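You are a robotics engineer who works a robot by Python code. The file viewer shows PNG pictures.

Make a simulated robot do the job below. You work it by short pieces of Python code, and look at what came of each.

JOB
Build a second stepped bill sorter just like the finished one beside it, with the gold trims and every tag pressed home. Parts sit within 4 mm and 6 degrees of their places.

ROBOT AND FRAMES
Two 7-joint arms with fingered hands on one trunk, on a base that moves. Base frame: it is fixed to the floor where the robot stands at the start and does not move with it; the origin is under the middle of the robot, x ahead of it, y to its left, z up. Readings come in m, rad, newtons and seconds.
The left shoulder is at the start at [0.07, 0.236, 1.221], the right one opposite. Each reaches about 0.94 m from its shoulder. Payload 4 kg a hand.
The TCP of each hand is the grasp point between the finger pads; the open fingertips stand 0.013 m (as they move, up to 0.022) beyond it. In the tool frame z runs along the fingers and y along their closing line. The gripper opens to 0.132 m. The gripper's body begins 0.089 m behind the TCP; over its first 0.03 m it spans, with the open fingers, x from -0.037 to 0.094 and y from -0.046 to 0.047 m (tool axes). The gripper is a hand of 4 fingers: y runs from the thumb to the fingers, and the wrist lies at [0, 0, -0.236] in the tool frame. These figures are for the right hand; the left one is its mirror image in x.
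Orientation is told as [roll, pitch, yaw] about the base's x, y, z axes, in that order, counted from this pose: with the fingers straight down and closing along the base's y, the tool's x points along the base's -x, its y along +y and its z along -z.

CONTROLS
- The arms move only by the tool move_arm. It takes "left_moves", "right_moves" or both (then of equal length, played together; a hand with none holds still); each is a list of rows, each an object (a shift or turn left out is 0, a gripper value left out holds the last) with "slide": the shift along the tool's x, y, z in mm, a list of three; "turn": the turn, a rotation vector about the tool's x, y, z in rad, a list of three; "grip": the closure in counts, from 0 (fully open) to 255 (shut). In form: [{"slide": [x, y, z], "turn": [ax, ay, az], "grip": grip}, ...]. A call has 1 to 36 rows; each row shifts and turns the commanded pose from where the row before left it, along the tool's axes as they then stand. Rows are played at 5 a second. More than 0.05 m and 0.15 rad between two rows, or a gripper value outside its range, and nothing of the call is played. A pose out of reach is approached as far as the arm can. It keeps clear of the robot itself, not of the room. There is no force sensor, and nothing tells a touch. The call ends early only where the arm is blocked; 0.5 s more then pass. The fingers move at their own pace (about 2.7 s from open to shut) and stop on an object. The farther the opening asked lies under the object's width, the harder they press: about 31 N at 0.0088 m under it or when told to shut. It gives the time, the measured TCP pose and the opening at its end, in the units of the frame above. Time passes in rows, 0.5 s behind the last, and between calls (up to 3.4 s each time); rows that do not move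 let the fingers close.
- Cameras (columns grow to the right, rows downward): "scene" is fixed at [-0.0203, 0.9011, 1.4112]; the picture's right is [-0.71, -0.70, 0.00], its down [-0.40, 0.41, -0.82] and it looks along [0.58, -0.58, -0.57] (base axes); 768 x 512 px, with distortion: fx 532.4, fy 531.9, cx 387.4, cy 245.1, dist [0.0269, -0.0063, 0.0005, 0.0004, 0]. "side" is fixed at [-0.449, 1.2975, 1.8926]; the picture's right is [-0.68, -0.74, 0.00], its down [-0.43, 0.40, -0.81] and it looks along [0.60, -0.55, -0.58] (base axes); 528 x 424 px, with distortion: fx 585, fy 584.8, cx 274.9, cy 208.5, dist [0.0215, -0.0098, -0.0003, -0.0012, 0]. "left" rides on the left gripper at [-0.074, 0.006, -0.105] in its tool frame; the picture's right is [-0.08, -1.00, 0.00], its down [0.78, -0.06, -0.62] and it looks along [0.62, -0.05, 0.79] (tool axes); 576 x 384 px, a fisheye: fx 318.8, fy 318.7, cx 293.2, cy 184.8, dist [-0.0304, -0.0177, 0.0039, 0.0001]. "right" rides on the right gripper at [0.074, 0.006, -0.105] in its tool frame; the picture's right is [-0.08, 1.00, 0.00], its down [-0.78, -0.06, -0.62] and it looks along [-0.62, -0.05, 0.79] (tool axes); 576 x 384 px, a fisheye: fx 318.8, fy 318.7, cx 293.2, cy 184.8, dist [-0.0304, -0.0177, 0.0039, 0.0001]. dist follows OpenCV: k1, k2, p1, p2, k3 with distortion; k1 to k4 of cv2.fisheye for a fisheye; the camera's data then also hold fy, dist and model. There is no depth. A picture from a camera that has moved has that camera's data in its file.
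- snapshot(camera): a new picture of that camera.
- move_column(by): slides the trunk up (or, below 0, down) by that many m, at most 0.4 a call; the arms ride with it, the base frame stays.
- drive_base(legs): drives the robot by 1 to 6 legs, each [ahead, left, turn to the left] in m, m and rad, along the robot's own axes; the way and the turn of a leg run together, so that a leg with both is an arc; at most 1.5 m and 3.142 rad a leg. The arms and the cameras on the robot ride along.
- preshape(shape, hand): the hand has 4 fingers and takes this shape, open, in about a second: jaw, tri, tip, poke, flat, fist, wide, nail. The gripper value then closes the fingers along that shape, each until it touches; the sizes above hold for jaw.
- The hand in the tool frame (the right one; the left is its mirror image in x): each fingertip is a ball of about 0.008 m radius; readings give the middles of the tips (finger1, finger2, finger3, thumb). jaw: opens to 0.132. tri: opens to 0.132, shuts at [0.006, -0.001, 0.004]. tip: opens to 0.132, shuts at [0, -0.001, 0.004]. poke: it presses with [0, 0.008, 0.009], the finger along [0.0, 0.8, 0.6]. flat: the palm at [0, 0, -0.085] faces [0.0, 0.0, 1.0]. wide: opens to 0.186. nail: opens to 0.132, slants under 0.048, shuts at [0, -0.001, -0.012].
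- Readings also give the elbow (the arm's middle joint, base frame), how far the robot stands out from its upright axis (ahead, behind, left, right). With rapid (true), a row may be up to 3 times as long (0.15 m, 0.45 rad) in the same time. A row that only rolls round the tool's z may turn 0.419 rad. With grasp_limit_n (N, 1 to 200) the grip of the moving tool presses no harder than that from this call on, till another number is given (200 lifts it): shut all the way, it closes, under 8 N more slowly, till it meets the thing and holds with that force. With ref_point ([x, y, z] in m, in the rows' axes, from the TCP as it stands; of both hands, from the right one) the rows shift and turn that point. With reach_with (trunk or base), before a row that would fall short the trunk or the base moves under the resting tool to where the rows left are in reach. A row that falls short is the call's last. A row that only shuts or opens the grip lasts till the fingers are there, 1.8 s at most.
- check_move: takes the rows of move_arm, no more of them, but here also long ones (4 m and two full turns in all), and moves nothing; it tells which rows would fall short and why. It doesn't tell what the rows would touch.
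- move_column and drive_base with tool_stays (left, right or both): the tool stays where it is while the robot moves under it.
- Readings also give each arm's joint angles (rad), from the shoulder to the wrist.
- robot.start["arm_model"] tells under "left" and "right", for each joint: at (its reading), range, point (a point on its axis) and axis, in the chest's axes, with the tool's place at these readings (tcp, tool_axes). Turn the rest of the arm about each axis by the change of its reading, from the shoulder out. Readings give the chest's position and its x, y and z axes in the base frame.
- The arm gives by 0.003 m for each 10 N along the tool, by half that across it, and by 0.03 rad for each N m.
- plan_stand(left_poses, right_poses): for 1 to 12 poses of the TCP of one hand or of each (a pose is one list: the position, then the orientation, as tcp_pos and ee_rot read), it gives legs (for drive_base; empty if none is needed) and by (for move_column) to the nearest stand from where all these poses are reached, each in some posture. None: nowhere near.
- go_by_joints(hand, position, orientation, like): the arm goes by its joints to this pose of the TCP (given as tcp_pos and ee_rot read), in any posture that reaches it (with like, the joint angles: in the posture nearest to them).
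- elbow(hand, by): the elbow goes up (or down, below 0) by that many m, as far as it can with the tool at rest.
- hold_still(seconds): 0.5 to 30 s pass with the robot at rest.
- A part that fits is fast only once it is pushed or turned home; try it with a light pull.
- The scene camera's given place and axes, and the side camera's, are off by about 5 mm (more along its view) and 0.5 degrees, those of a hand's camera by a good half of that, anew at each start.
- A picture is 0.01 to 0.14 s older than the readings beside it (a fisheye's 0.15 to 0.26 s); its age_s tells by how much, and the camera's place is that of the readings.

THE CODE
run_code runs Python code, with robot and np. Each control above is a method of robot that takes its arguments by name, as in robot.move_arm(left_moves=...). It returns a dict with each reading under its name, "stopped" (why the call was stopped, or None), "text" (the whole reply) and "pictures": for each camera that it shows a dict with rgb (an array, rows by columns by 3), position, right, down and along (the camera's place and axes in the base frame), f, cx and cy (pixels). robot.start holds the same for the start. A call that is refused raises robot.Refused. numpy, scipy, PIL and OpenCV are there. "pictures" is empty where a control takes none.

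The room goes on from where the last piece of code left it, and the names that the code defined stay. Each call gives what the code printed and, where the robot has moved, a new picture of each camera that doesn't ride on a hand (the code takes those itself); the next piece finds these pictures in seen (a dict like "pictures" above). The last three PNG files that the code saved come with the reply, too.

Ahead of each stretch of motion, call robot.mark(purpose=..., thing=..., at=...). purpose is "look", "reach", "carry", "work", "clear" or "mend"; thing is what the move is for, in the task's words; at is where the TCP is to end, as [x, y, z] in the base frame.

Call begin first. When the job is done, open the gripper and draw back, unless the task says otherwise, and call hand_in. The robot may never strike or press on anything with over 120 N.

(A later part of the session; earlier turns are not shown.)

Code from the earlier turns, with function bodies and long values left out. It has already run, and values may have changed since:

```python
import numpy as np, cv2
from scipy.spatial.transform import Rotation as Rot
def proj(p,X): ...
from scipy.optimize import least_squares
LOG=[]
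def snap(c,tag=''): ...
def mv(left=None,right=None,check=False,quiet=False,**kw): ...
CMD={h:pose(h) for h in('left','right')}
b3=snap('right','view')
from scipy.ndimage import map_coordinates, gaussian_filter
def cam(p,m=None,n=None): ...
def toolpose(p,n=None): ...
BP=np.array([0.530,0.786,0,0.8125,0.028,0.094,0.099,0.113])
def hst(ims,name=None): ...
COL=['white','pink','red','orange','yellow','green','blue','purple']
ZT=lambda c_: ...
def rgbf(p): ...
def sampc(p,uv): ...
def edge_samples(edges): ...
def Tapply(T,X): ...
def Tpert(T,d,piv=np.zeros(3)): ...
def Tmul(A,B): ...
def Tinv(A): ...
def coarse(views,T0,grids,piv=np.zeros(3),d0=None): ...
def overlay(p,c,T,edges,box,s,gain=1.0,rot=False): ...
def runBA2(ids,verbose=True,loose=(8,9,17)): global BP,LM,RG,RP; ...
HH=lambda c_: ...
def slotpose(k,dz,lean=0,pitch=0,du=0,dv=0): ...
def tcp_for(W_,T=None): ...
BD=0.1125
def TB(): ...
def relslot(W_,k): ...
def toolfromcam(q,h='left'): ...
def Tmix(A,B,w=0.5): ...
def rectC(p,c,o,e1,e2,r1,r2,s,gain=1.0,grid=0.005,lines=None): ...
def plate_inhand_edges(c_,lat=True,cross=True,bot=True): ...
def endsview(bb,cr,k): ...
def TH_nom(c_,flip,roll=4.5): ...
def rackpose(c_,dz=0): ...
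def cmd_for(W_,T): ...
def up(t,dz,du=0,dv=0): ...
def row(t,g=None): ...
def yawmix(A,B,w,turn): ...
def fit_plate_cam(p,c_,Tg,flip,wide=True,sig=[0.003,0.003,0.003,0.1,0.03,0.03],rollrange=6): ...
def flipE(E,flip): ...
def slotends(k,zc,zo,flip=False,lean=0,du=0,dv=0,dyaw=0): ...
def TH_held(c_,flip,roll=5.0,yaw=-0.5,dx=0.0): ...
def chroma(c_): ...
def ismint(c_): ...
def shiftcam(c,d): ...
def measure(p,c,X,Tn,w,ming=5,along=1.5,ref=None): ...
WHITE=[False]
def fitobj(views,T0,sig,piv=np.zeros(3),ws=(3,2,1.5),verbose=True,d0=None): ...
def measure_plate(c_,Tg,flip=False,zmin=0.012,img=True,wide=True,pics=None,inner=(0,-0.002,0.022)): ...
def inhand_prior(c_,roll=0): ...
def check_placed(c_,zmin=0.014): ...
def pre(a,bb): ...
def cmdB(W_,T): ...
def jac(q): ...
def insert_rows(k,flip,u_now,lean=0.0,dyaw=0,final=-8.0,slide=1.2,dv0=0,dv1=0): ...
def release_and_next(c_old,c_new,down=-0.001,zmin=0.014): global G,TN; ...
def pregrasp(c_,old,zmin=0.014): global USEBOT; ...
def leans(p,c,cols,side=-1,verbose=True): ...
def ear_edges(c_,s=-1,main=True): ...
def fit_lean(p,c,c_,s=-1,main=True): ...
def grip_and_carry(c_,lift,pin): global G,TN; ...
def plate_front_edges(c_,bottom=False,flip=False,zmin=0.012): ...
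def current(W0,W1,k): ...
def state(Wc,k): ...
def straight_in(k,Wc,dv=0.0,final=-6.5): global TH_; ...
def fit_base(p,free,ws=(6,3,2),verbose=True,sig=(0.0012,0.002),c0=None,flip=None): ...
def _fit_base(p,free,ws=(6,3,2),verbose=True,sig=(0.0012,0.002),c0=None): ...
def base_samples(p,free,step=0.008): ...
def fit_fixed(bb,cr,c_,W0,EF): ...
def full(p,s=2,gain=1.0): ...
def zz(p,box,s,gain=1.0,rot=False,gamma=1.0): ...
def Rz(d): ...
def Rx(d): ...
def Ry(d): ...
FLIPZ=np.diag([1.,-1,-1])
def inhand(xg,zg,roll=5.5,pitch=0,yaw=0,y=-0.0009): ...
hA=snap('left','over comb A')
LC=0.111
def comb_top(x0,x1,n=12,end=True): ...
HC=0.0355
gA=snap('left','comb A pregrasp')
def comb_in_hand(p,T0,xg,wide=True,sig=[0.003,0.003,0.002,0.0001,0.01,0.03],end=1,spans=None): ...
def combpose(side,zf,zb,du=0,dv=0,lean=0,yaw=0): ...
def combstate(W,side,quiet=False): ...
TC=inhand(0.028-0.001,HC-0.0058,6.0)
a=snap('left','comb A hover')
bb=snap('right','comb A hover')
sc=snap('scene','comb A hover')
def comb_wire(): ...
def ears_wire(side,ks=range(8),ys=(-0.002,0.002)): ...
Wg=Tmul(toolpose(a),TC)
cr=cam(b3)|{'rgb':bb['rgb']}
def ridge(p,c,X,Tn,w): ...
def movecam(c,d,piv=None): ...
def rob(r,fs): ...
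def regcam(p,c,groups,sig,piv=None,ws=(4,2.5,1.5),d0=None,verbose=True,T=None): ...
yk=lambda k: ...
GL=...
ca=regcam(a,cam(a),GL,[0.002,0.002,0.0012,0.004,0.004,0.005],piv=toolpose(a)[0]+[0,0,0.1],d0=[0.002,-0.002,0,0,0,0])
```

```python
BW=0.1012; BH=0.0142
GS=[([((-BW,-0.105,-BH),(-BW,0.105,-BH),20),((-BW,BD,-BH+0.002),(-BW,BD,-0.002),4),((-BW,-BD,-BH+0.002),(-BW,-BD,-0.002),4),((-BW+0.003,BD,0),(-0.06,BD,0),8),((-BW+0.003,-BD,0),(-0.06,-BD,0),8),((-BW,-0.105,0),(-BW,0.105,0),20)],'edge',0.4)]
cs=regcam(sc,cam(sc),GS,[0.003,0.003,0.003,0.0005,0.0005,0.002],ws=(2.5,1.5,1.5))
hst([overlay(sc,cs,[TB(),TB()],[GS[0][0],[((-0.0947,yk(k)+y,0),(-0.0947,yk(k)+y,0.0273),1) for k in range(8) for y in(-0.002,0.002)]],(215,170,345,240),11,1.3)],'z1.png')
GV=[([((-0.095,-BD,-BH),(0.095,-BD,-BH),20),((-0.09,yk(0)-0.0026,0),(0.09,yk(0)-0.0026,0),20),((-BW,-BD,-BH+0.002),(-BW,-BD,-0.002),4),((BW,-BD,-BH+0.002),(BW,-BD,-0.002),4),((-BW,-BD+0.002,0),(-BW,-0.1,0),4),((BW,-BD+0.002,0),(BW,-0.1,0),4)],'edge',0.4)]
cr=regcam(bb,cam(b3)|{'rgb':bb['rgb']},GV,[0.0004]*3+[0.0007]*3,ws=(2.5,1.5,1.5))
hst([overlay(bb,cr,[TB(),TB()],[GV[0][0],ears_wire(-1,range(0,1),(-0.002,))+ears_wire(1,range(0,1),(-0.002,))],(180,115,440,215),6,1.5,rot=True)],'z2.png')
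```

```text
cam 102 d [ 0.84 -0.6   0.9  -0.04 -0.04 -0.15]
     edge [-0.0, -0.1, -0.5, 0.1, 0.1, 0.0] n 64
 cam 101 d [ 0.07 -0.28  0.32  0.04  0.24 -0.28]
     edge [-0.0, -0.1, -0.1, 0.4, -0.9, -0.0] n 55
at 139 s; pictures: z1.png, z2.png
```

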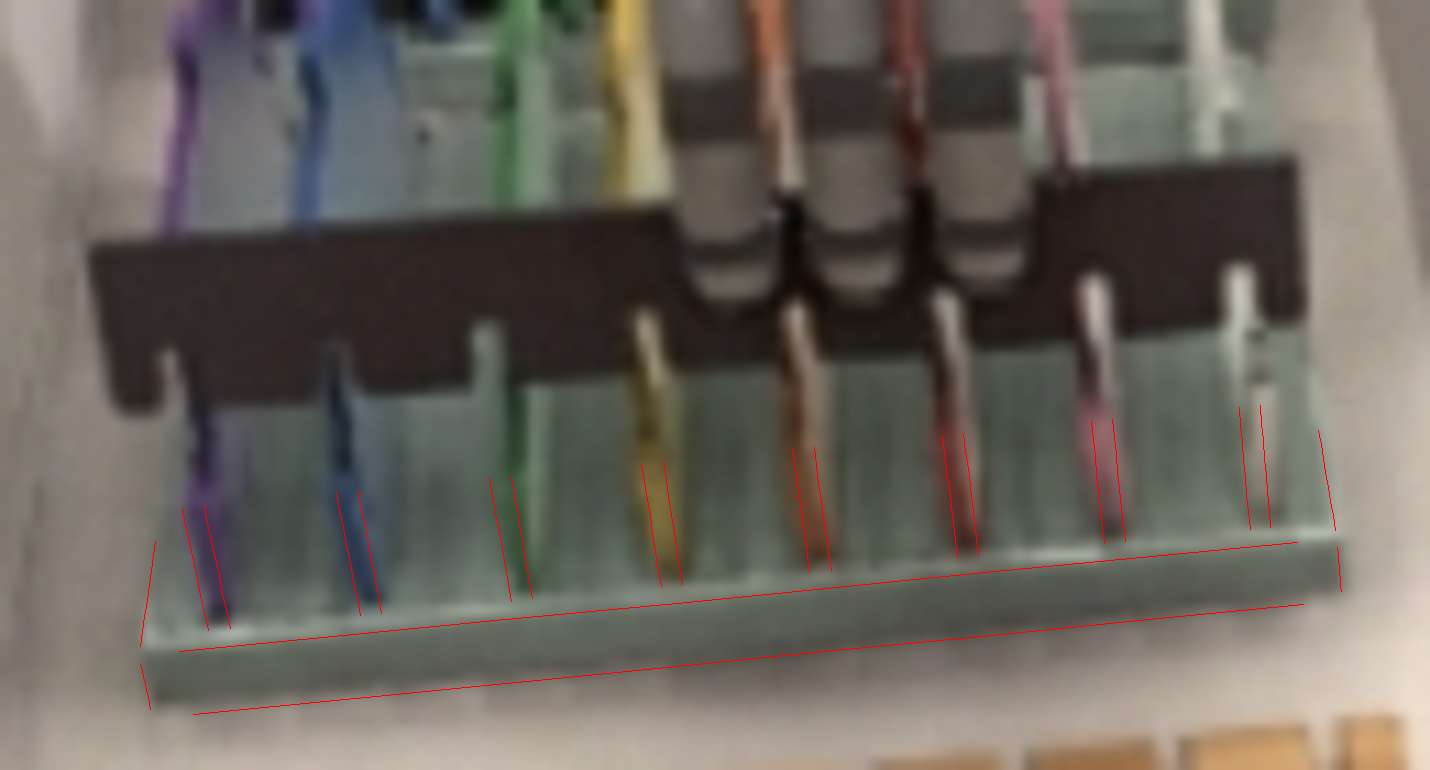

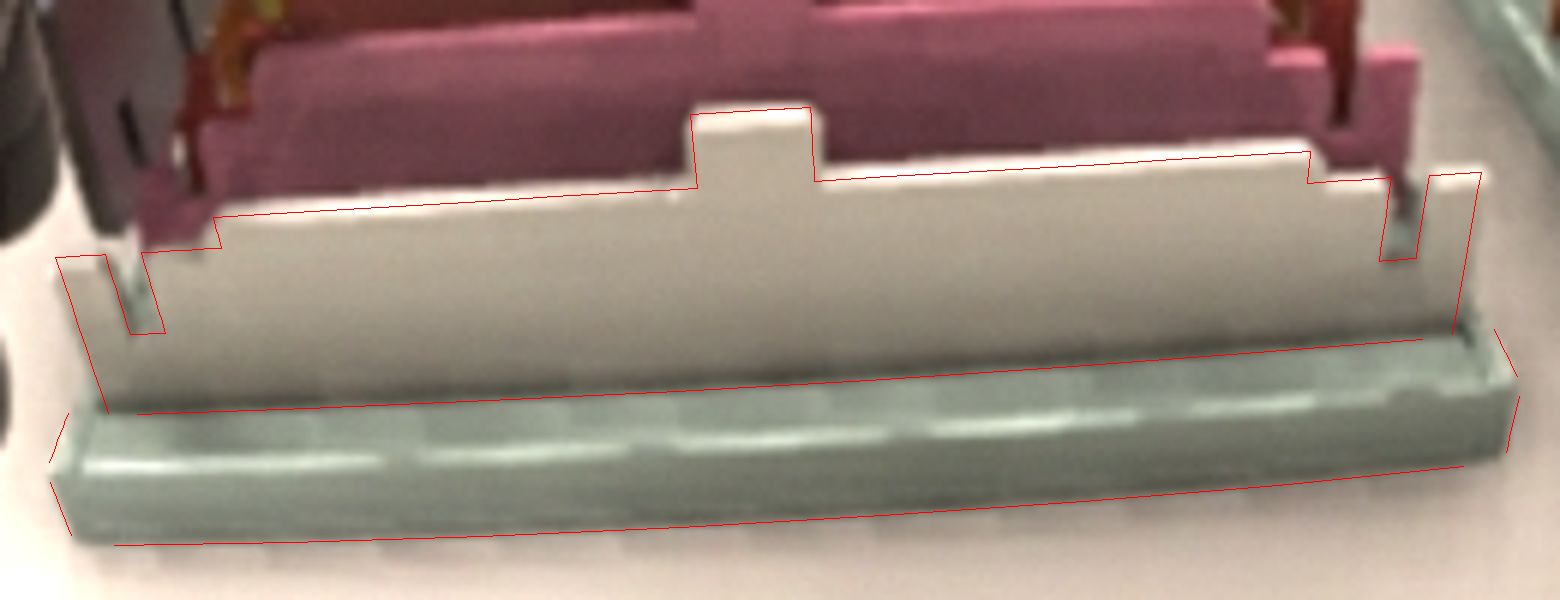

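```python
WHITE[0]=False
def comb_edges_left(xg):
    E=comb_top(xg-0.058,xg-0.036,8)+[((xg+0.04,0.002,HC),(LC-0.002,0.002,HC),6),((LC,-0.001,HC),(LC,0.001,HC),3)]
    return E
EL=comb_edges_left(0.027)
EV=[((-0.10,-0.002,HC),(-0.0,-0.002,HC),10),((0.07,-0.002,HC),(0.105,-0.002,HC),5),((LC,-0.002,0.003),(LC,-0.002,0.02),6),((LC,-0.0012,0),(LC,0.0012,0),2),((LC,0.002,0.003),(LC,0.002,0.03),8)]
ES=[((-LC+0.003,0.002,HC),(-0.01,0.002,HC),14),((0.068,0.002,HC),(LC-0.003,0.002,HC),6),((-LC,0,0.004),(-LC,0,HC-0.003),6),((LC,0,0.004),(LC,0,HC-0.003),6)]+[((yk(k)+0.007,-0.002,0),(yk(k)+0.021,-0.002,0),3) for k in range(7)]
Wi=Tmul(toolfromcam(ca),TC); Wi=(Wi[0]+[0,0,0.003],Wi[1]); piv=np.array([0.027,0,HC-0.006])
V=[(a,ca,EL,0.4),(bb,cr,EV,0.4),(sc,cs,ES,0.35)]
d=coarse(V,Wi,{0:np.arange(-3,3.1,1)/1000,1:np.arange(-2,2.1,0.5)/1000,2:np.arange(-3,3.1,1)/1000,3:np.radians(np.arange(-3,3.1,1.5))},piv); print(d)
Wc=fitobj(V,Wi,[0.003,0.003,0.004,0.05,0.02,0.02],piv,ws=(2,1.5,1.5),d0=d); combstate(Wc,-1)
T_=Tmul(Tinv(toolfromcam(ca)),Wc); print('pinch',np.round(Tapply(T_,piv)*1000,1),np.round(np.degrees(Rot.from_matrix(FLIPZ@T_[1]).as_rotvec()),2))
hst([overlay(a,ca,Wc,EL+[((-0.04,0.002,0),(0.0,0.002,0),1)],(260,0,340,310),3,1.5),overlay(bb,cr,Wc,EV+comb_wire()[31:],(370,140,445,310),6,1.5,rot=True)],'z1.png')
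hst([overlay(sc,cs,Wc,ES+comb_wire()[3:28],(215,170,345,240),11,1.3)],'z2.png')
```

```text
[0.     0.0005 0.001  0.0262 0.     0.    ]
 pic 100 res [0.2, -0.5, -0.0, 0.8] rms 0.51
 pic 101 res [0.1, 0.2, -0.2, 1.4, 0.2] rms 0.5
 pic 102 res [0.0, 0.3, -0.1, -0.1, 0.0, 0.1, 0.2, 0.2, 0.1, 0.1, 0.4] rms 0.18
 comb: {'uf': 3.63, 'vf': -0.01, 'zf': 36.47, 'ub': 1.55, 'vb': -0.09, 'zb': 41.72, 'lean': -1.95, 'yaw': 0.61}
pinch [ 0.5 -0.9  0.8] [ 7.8  -0.11  0.51]
at 139 s; pictures: z1.png, z2.png
```

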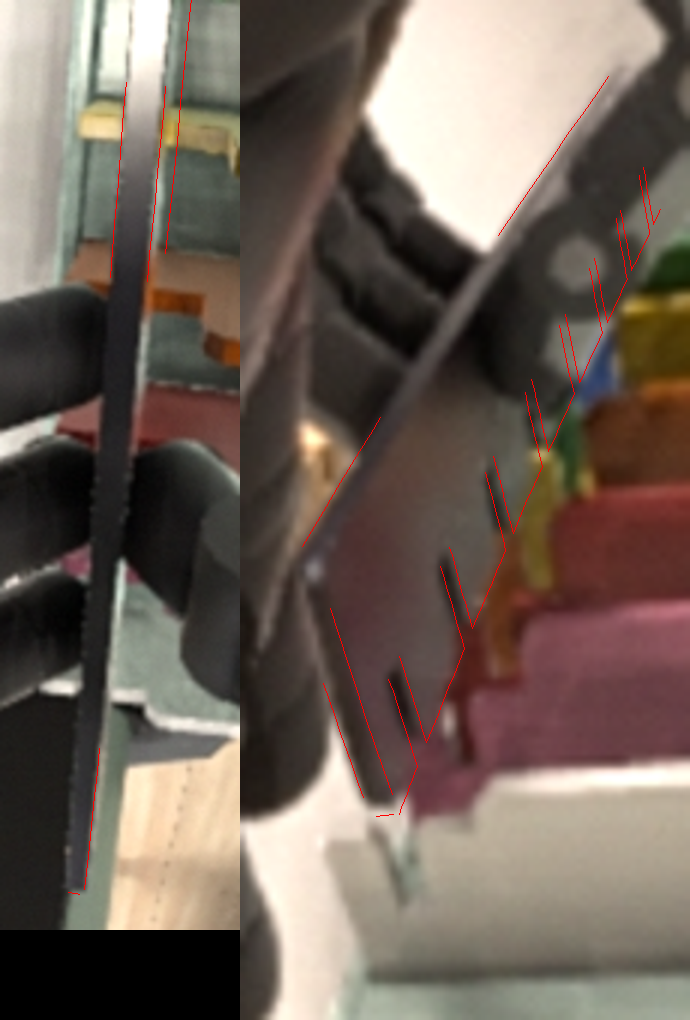

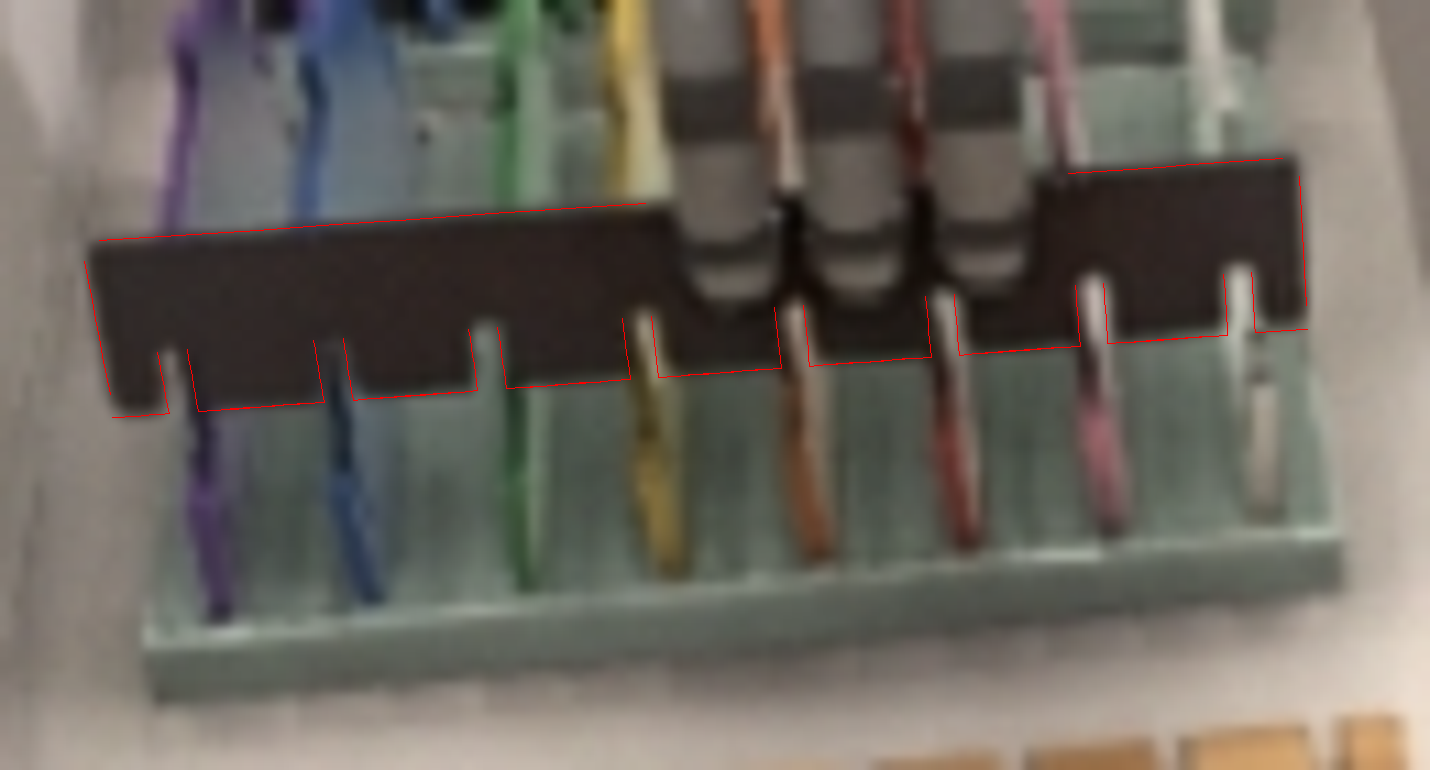

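```python
HC=0.035
EL=comb_top(-0.031,-0.009,8)+[((0.067,0.002,HC),(LC-0.002,0.002,HC),6),((LC,-0.001,HC),(LC,0.001,HC),3),((-0.037,0.002,0),(-0.018,0.002,0),8),((-0.010,0.002,0),(0.010,0.002,0),8)]
EV=[((-0.10,-0.002,HC),(-0.0,-0.002,HC),10),((0.07,-0.002,HC),(0.105,-0.002,HC),5),((LC,-0.002,0.003),(LC,-0.002,0.02),6),((LC,-0.0012,0),(LC,0.0012,0),3)]
ES=[((-LC+0.003,0.002,HC),(-0.01,0.002,HC),14),((0.068,0.002,HC),(LC-0.003,0.002,HC),6),((-LC,0,0.004),(-LC,0,HC-0.003),6),((LC,0,0.004),(LC,0,HC-0.003),6)]+[((yk(k)+0.007,-0.002,0),(yk(k)+0.021,-0.002,0),3) for k in range(7)]
piv=np.array([0.027,0,HC-0.006])
V=[(a,ca,EL,0.4),(bb,cr,EV,0.4),(sc,cs,ES,0.35)]
Wi=Tpert((Wc[0]+[0,0,0.0005],Wc[1]),np.array([0,0,0,np.radians(-1.7),0,0]),piv); combstate(Wi,-1)
Wc=fitobj(V,Wi,[0.003,0.003,0.004,0.05,0.02,0.02],piv,ws=(1.5,1.5,1.5)); combstate(Wc,-1)
T_=Tmul(Tinv(toolfromcam(ca)),Wc); print('pinch',np.round(Tapply(T_,piv)*1000,1),np.round(np.degrees(Rot.from_matrix(FLIPZ@T_[1]).as_rotvec()),2))
hst([overlay(a,ca,Wc,EL,(270,0,340,140),7,1.5),overlay(bb,cr,Wc,EV+comb_wire()[29:],(390,140,445,240),10,1.8,rot=True)],'z1.png')
```

```text
comb: {'uf': 3.17, 'vf': -0.01, 'zf': 36.96, 'ub': 1.09, 'vb': -0.1, 'zb': 42.2, 'lean': -0.25, 'yaw': 0.61}
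 pic 100 res [0.5, -0.4, -0.2, 0.6, 0.1, -0.0] rms 0.53
 pic 101 res [0.3, 0.2, -0.3, 0.4] rms 0.43
 pic 102 res [0.0, 0.2, -0.4, -0.4, 0.1, 0.1, 0.2, 0.2, 0.1, 0.1, 0.3] rms 0.25
 comb: {'uf': 3.1, 'vf': 0.5, 'zf': 37.15, 'ub': 0.68, 'vb': 0.42, 'zb': 42.24, 'lean': -0.24, 'yaw': 0.71}
pinch [-0.1 -0.7  0.7] [ 6.08 -0.16  0.61]
at 139 s; pictures: z1.png
```

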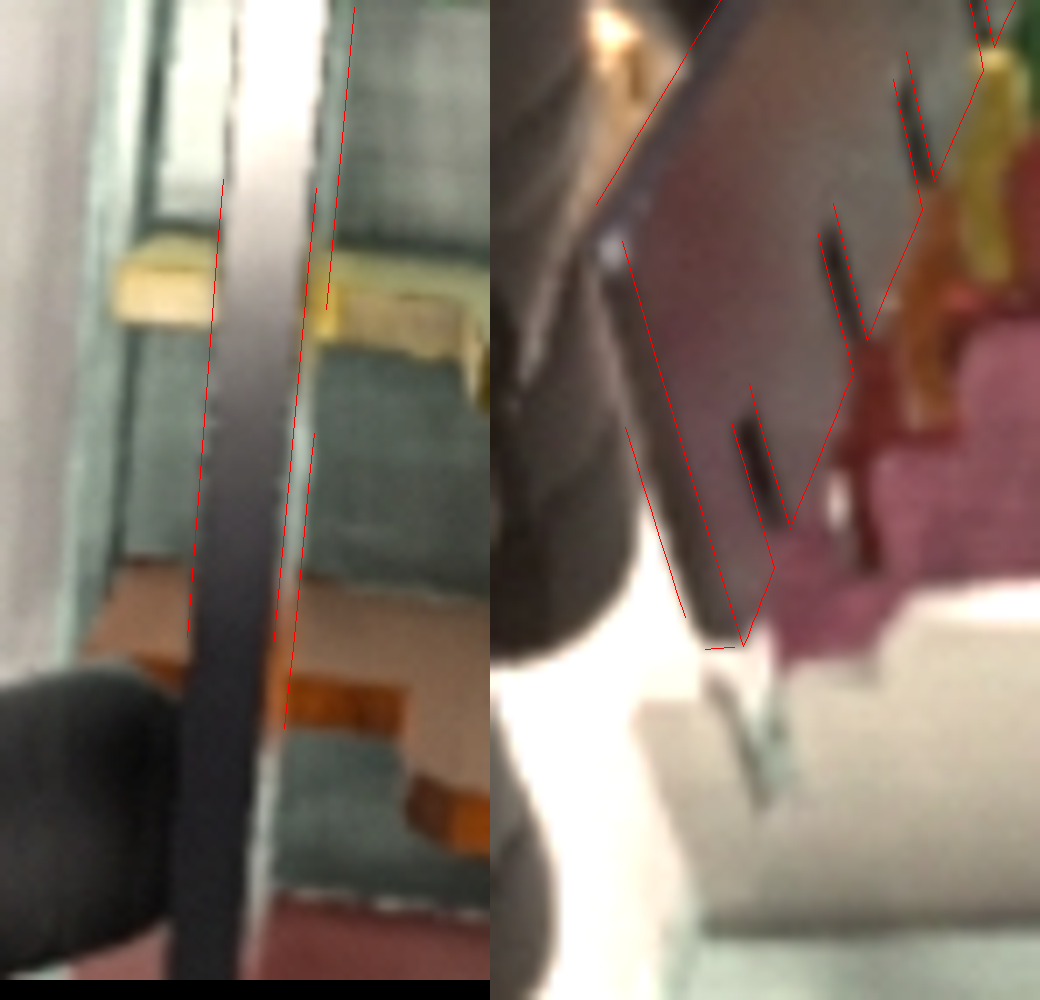

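```python
TH_=Tmul(Tinv(CMD['left']),Wc)
t1=tcp_for(combpose(-1,34.5,41.5,du=0,dv=0.0,lean=-0.2)); t2=tcp_for(combpose(-1,29.5,38,du=0,dv=0.0,lean=-0.2))
mv(left=[row(t1),row(t2)])
```

```text
left T [0.4463 0.7586 0.8765] rpyT [ 5.84 -2.86 88.86] gap 0.0006 q [1.77, 0.499, -2.129, 1.737, -1.196, 0.052, -1.511] elb [0.22 0.71 1.32]
   err mm [-0.6  0.7 -1.1] deg [-0.17 -0.22  0.16] rows 2 t 140.0
at 140 s; pictures: scene, side
```

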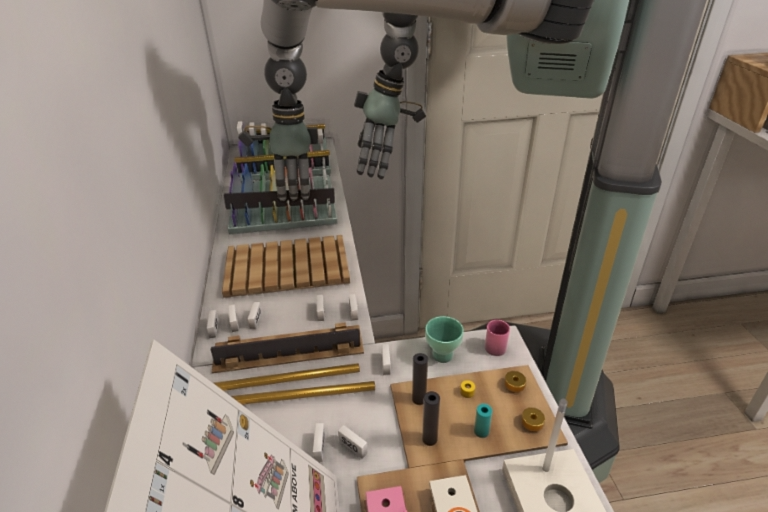

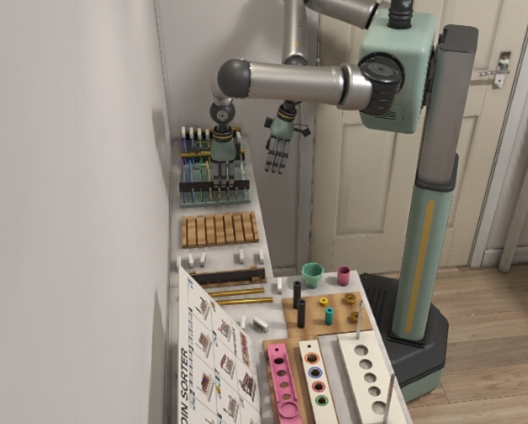

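```python
DCA=ca['d']; TIN=T_
def measure_comb(side,Wguess,EL,EV,ES,GL,piv,img=True,d0=None):
    global a,bb,sc,ca,cr,cs,TIN
    a=snap('left','comb'); bb=snap('right','comb'); sc=snap('scene','comb')
    ca=regcam(a,cam(a),GL,[0.002,0.002,0.0012,0.004,0.004,0.005],piv=toolpose(a)[0]+[0,0,0.1],d0=DCA if d0 is None else d0)
    cr=regcam(bb,cam(b3)|{'rgb':bb['rgb']},GV,[0.0004]*3+[0.0007]*3,ws=(2.5,1.5,1.5),verbose=False)
    cs=regcam(sc,cam(sc),GS,[0.003,0.003,0.003,0.0005,0.0005,0.002],ws=(2.5,1.5,1.5),verbose=False); print(' viewer',np.round(cr['d']*1000,2),'scene',np.round(cs['d']*1000,2))
    Wi=Tmul(toolfromcam(ca),TIN); print(' from the hand camera, grip unchanged:',end=''); combstate(Wi,side)
    V=[(a,ca,EL,0.4),(bb,cr,EV,0.4)]+([(sc,cs,ES,0.35)] if ES else [])
    d=coarse(V,Wi,{0:np.arange(-2,2.1,1)/1000,1:np.arange(-1,1.1,0.5)/1000,2:np.arange(-2,2.1,1)/1000,4:np.radians(np.arange(-1,1.1,0.5))},piv)
    W=fitobj(V,Wi,[0.002,0.002,0.003,0.03,0.02,0.02],piv,ws=(1.5,1.5,1.5),d0=d); combstate(W,side)
    T=Tmul(Tinv(toolfromcam(ca)),W); print(' pinch',np.round(Tapply(T,piv)*1000,1),np.round(np.degrees(Rot.from_matrix(FLIPZ@T[1]).as_rotvec()),2))
    if img:
        hst([overlay(a,ca,[W,TB()],[EL,GL[0][0]+GL[1][0]],(270,0,350,140),6,1.5),overlay(bb,cr,W,EV,(380,140,445,280) if side<0 else (170,130,250,270),6,1.6,rot=True)],'z1.png')
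        hst([overlay(sc,cs,W,ES[:4] if ES else [],(215,170,345,240) if side<0 else (215,135,345,205),11,1.4)],'z2.png')
    return W
Wc=measure_comb(-1,None,EL,EV,ES,GL,piv)
```

```text
cam 103 d [ 1.61 -0.46  2.07 -1.84 -2.26 -3.09]
     ridge [0.0, -0.0, -0.1, None] n 9
     edge [0.5, 0.1, -1.5, 0.6, -0.2] n 39
 viewer [ 0.   -0.25  0.35  0.08  0.26 -0.21] scene [ 0.47 -0.58  1.18 -0.04 -0.04 -0.05]
 from the hand camera, grip unchanged: comb: {'uf': 0.13, 'vf': -0.41, 'zf': 31.69, 'ub': 0.15, 'vb': -0.63, 'zb': 40.95, 'lean': -0.3, 'yaw': -0.01}
 pic 103 res [0.4, -0.2, 0.0, -0.3, -0.0, 0.1] rms 0.48
 pic 104 res [-0.2, -0.5, -0.0, None] rms 0.39
 pic 105 res [-0.1, -0.4, 0.2, -0.0, 0.1, -0.0, -0.1, -0.2, -0.2, -0.1, -0.2] rms 0.2
 comb: {'uf': -0.05, 'vf': -1.0, 'zf': 30.73, 'ub': 0.03, 'vb': -1.15, 'zb': 38.51, 'lean': -0.34, 'yaw': -0.02}
 pinch [ 0.4 -0.7  2.1] [ 6.11 -0.59  0.57]
at 140 s; pictures: z1.png, z2.png
```

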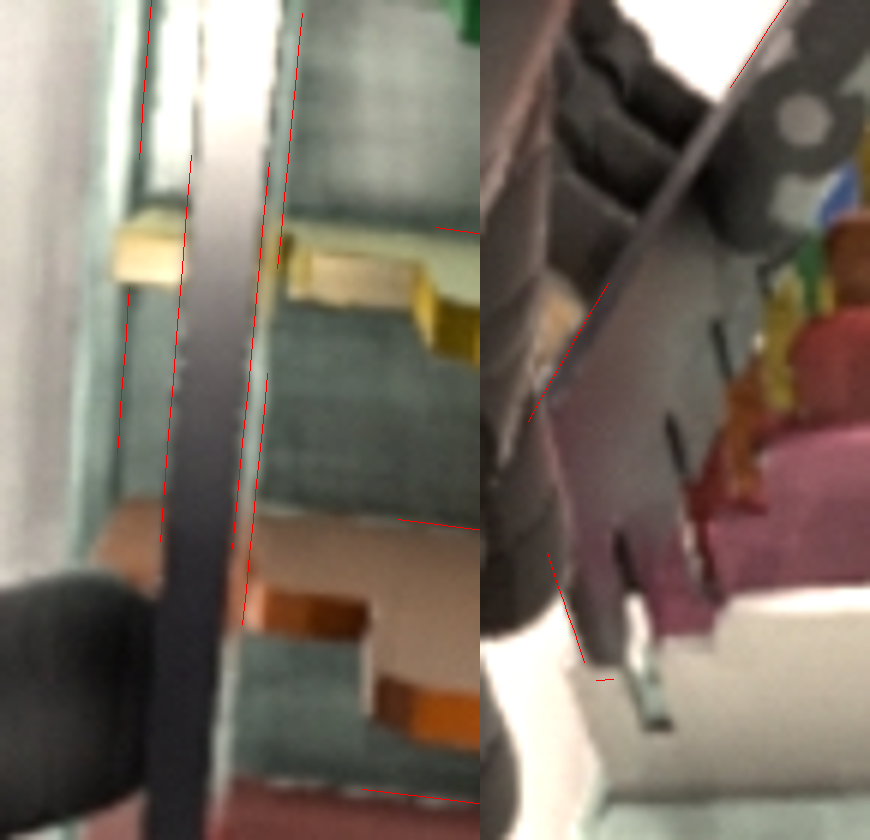

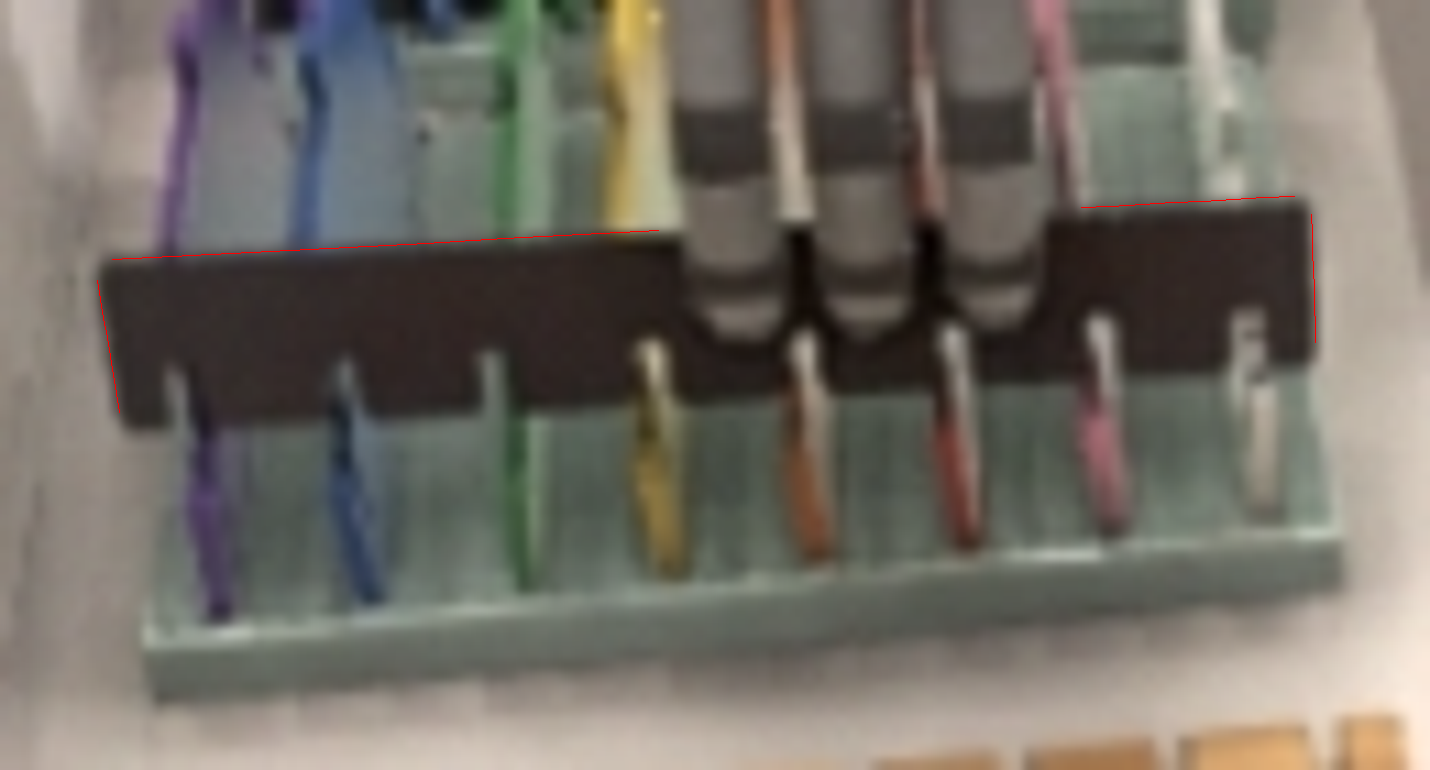

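```python
Wm=Tmix(Wc,Tmul(toolfromcam(ca),TIN),0.4); combstate(Wm,-1)
TH_=Tmul(Tinv(CMD['left']),Wm); t=CMD['left']
seq=[row(up(t,-0.001*z,dv=0.0003)) for z in(4,9,14,17,19.5,22)]
mv(left=seq)
```

```text
comb: {'uf': 0.02, 'vf': -0.76, 'zf': 31.11, 'ub': 0.08, 'vb': -0.94, 'zb': 39.48, 'lean': -0.32, 'yaw': -0.02}
left T [0.4463 0.7569 0.8555] rpyT [ 5.84 -2.92 88.86] gap 0.0006 q [1.728, 0.49, -2.142, 1.71, -1.166, 0.021, -1.52] elb [0.23 0.71 1.3 ]
   err mm [-0.6 -1.3 -0.1] deg [-0.12 -0.22  0.16] rows 6 t 141.8
at 142 s; pictures: scene, side
```

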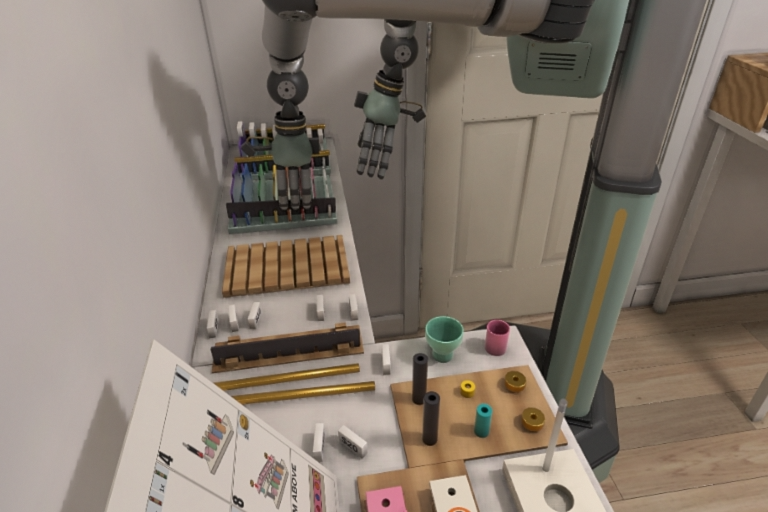

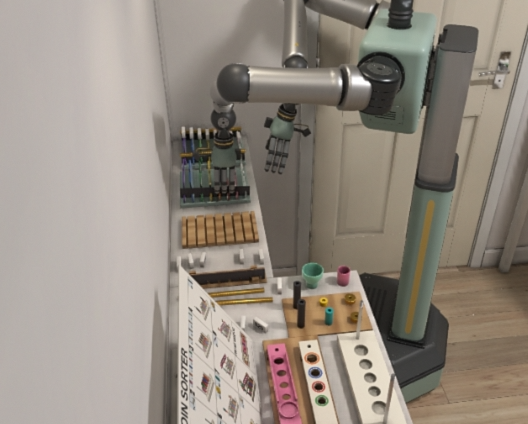

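```python
EV2=EV[:2]; ES2=ES
Wc=measure_comb(-1,None,EL[:4],EV2,ES2,GL,piv)
```

```text
cam 106 d [ 1.28  0.2   0.89 -0.75 -2.17 -1.92]
     ridge [-0.1, 0.0, None, None] n 6
     edge [0.2, -1.6, -0.0, 0.5, -0.3] n 29
 viewer [ 0.04 -0.22  0.32  0.08  0.27 -0.28] scene [ 1.31 -0.2   0.65 -0.03 -0.03  0.1 ]
 from the hand camera, grip unchanged: comb: {'uf': 0.07, 'vf': -1.25, 'zf': 9.28, 'ub': -0.36, 'vb': -1.47, 'zb': 18.52, 'lean': -0.4, 'yaw': 0.12}
 pic 106 res [0.2, -0.4, -0.0, -1.2] rms 0.65
 pic 107 res [0.1, 0.3] rms 0.21
 pic 108 res [0.1, -0.1, 0.3, -0.0, -0.1, 0.0, 0.1, 0.1, 0.1, -0.0, -0.1] rms 0.15
 comb: {'uf': 0.45, 'vf': -1.25, 'zf': 7.7, 'ub': -0.1, 'vb': -1.45, 'zb': 16.58, 'lean': -1.84, 'yaw': 0.16}
 pinch [-0.  -0.8  2.4] [ 7.53 -0.27  0.64]
at 142 s; pictures: z1.png, z2.png
```

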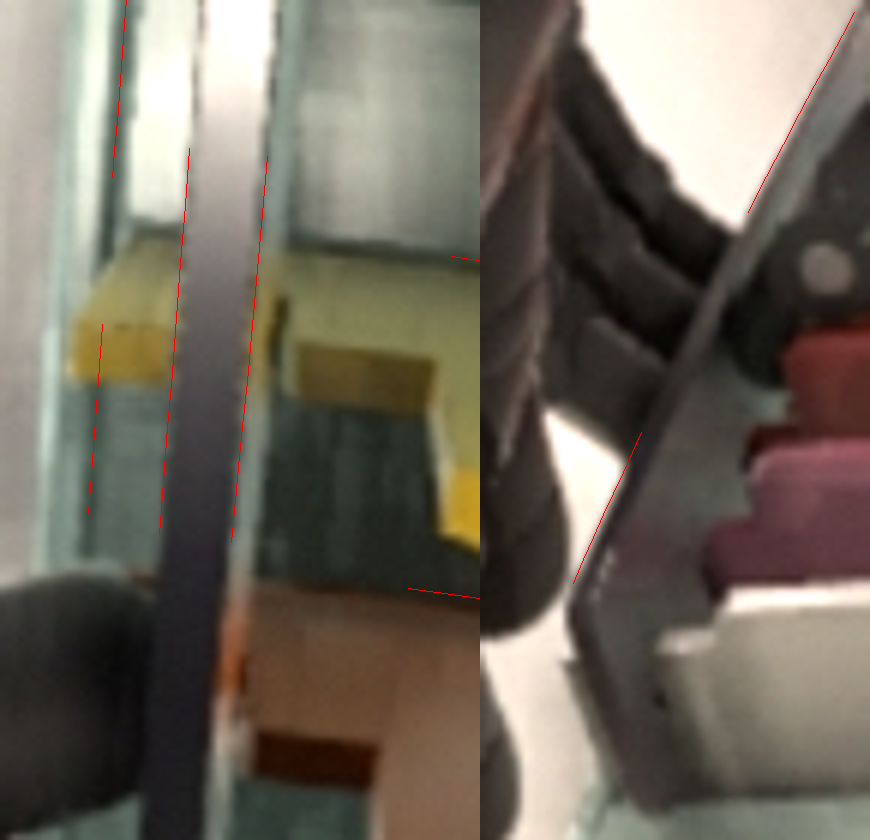

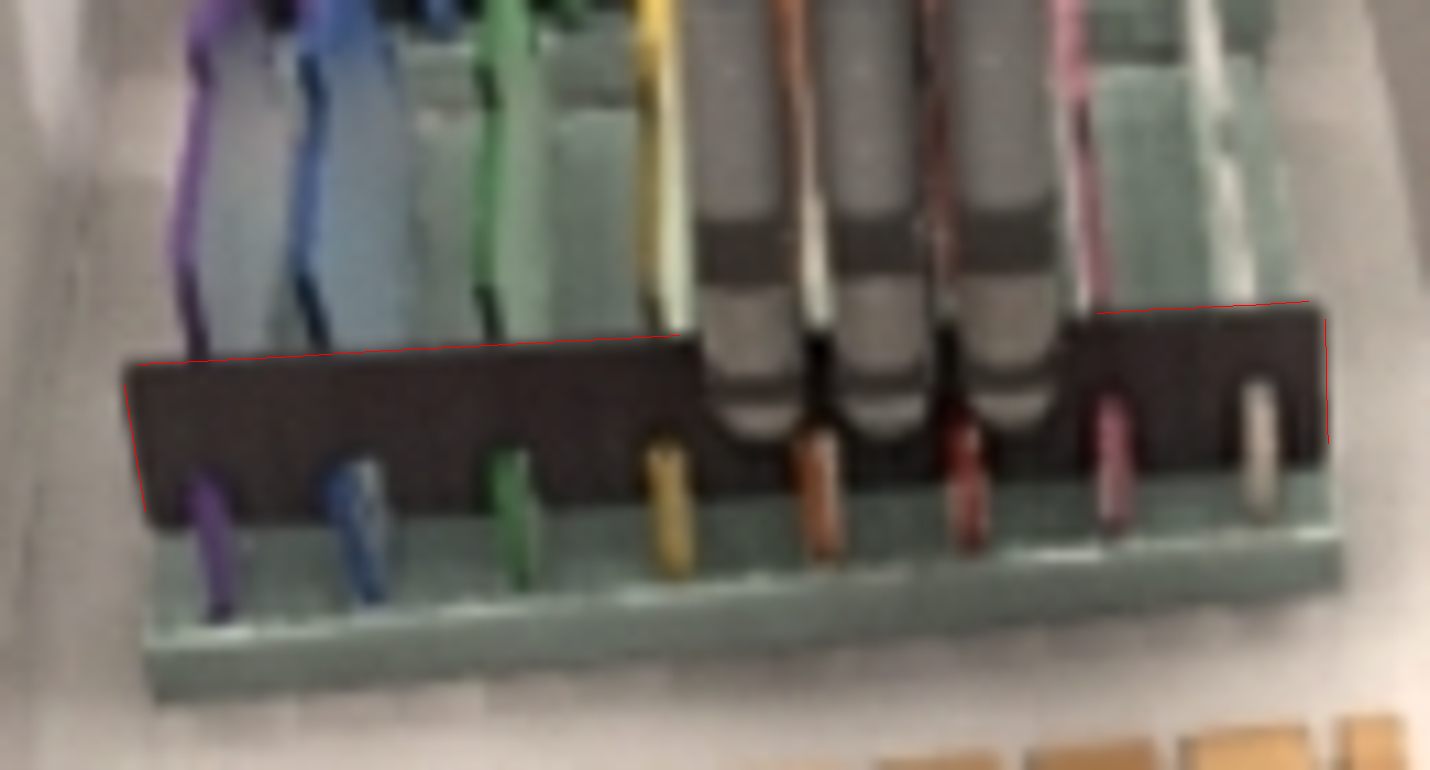

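```python
Wi=Tmul(toolfromcam(ca),TIN); s0=combstate(Wi,-1)
Wm=combpose(-1,8.2,17.2,du=0.0,dv=-1.3,lean=-0.4,yaw=0.12)
TH_=Tmul(Tinv(CMD['left']),Wm)
seq=[row(tcp_for(combpose(-1,zf,zb,du=0,dv=dv,lean=-0.4,yaw=0.05))) for zf,zb,dv in[(8.2,16.8,0.6),(8.0,14.5,0.8),(7.6,12.0,0.3),(7.0,9.0,0.0),(6.0,6.3,0.0)]]
mv(left=seq)
```

```text
comb: {'uf': 0.07, 'vf': -1.25, 'zf': 9.28, 'ub': -0.36, 'vb': -1.47, 'zb': 18.52, 'lean': -0.4, 'yaw': 0.12}
left T [0.4464 0.7617 0.8488] rpyT [ 5.96 -0.46 88.92] gap 0.0005 q [1.712, 0.483, -2.143, 1.655, -1.161, 0.073, -1.567] elb [0.24 0.71 1.3 ]
   err mm [-0.5  0.9 -1.4] deg [-0.04 -0.08  0.3 ] rows 5 t 143.1
at 143 s; pictures: scene, side
```

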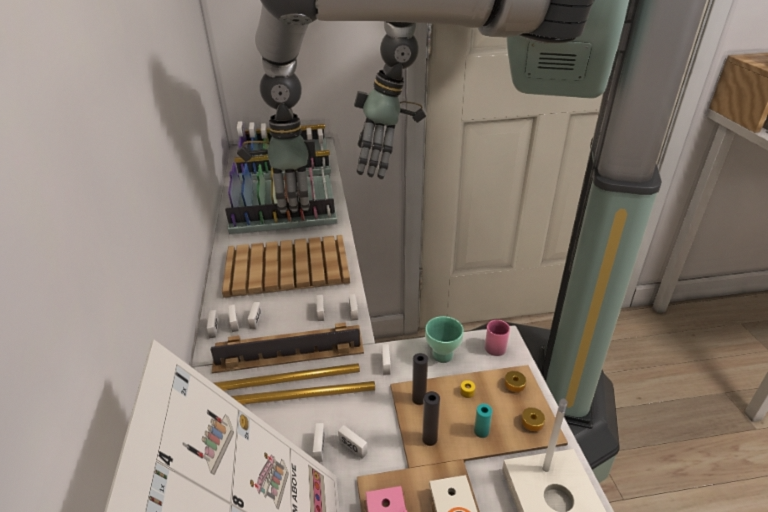

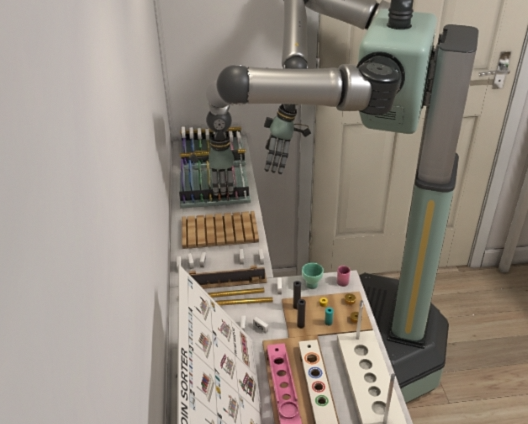

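```python
Wc=measure_comb(-1,None,EL[:4],EV2,ES2,GL,piv)
```

```text
cam 109 d [ 1.06  0.31  1.22 -0.13 -1.95 -3.52]
     ridge [-0.1, 0.0, None, None] n 8
     edge [-0.1, 0.1, -0.3, 0.0, 0.2] n 37
 viewer [ 0.21 -0.32  0.38  0.06  0.11 -0.33] scene [-0.49 -0.6   1.03 -0.01 -0.03 -0.42]
 from the hand camera, grip unchanged: comb: {'uf': -0.5, 'vf': 1.8, 'zf': 6.87, 'ub': -0.48, 'vb': 1.8, 'zb': 7.77, 'lean': -0.18, 'yaw': -0.01}
 pic 109 res [0.4, -0.4, -0.1, -1.5] rms 0.7
 pic 110 res [0.0, 0.3] rms 0.19
 pic 111 res [0.0, -0.1, 0.2, -0.0, -0.1, 0.1, 0.2, -0.2, -0.1, 0.1, 0.1] rms 0.14
 comb: {'uf': -0.77, 'vf': 0.0, 'zf': 4.67, 'ub': -0.23, 'vb': 0.0, 'zb': 4.57, 'lean': -0.57, 'yaw': -0.16}
 pinch [ 1.6 -0.8  3.2] [ 6.47 -0.45  0.44]
at 143 s; pictures: z1.png, z2.png
```

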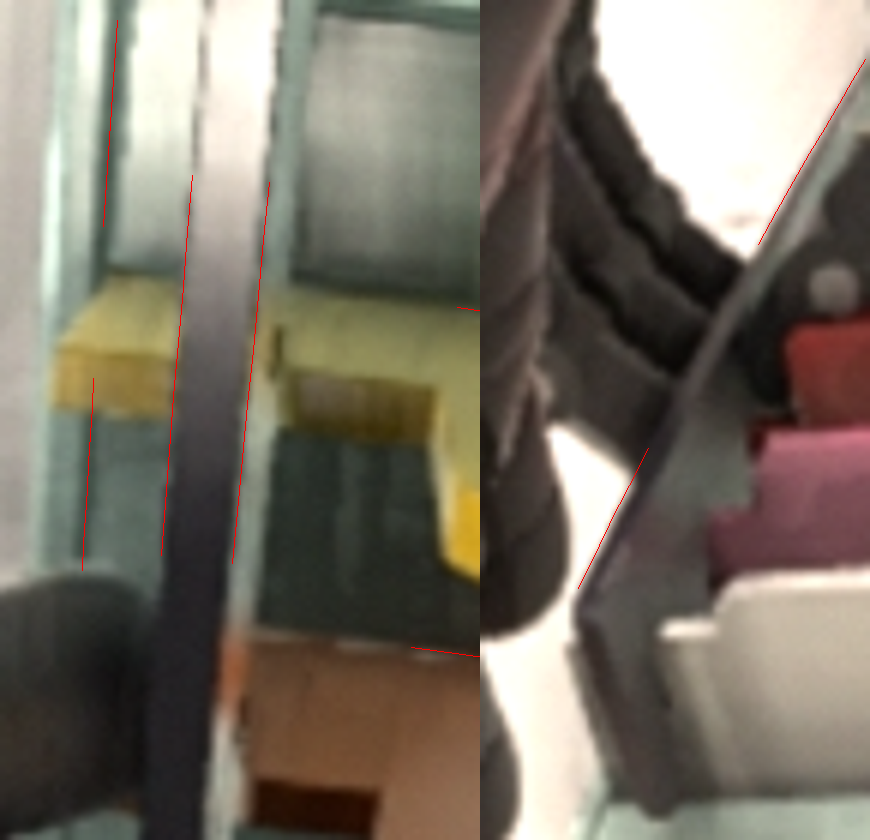

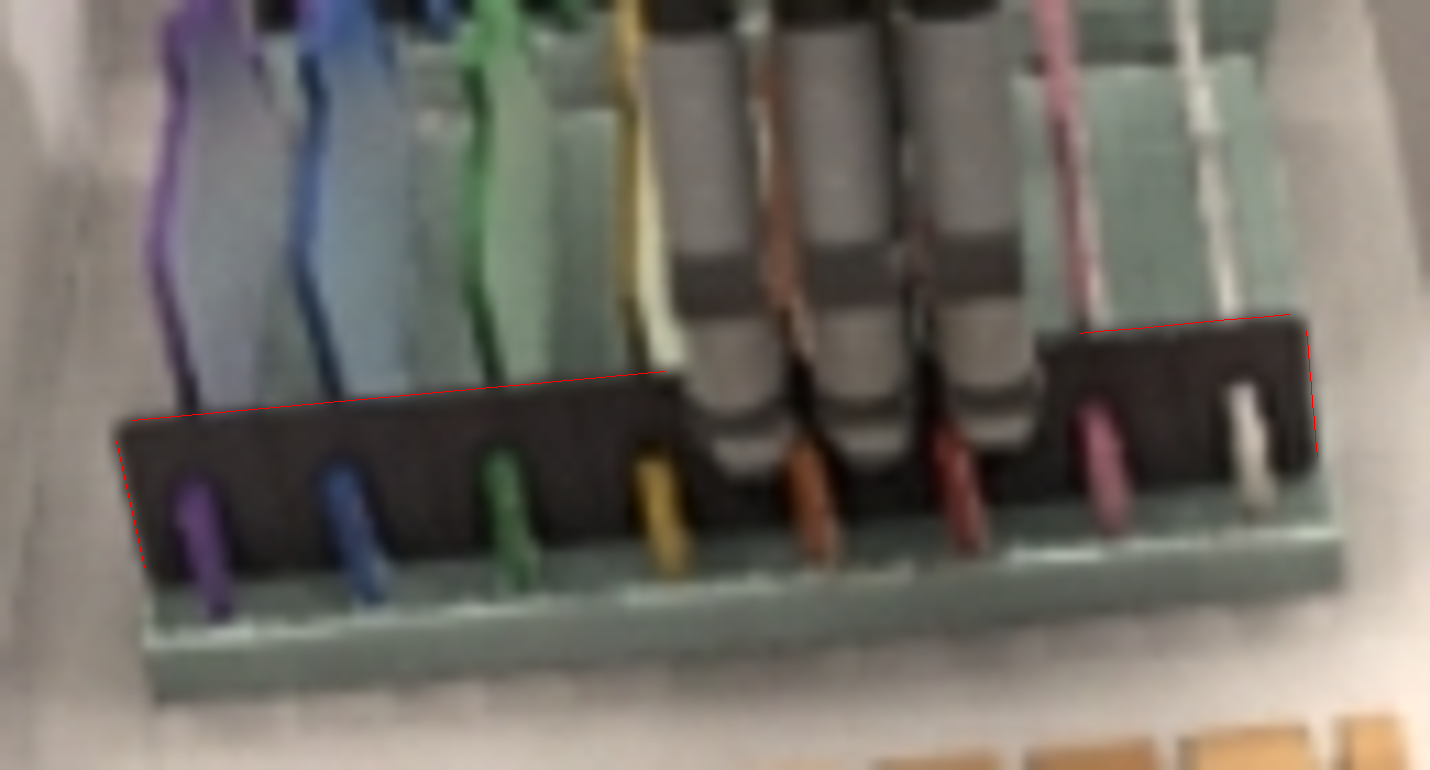

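```python
s0=LOG[0]
hst([zz(sc,(200,355,400,415),7,1.2)],'z1.png')
ims=[rectC(p,cam(p),[0,0,0.805],[1,0,0],[0,1,0],(-0.06,0.05),(0.64,0.93),3200,gain=1.0,grid=0.01) for p in(hA,gA,LOG[4],sc)]
hst(ims,'z2.png')
```

```text
at 143 s; pictures: z1.png, z2.png
```

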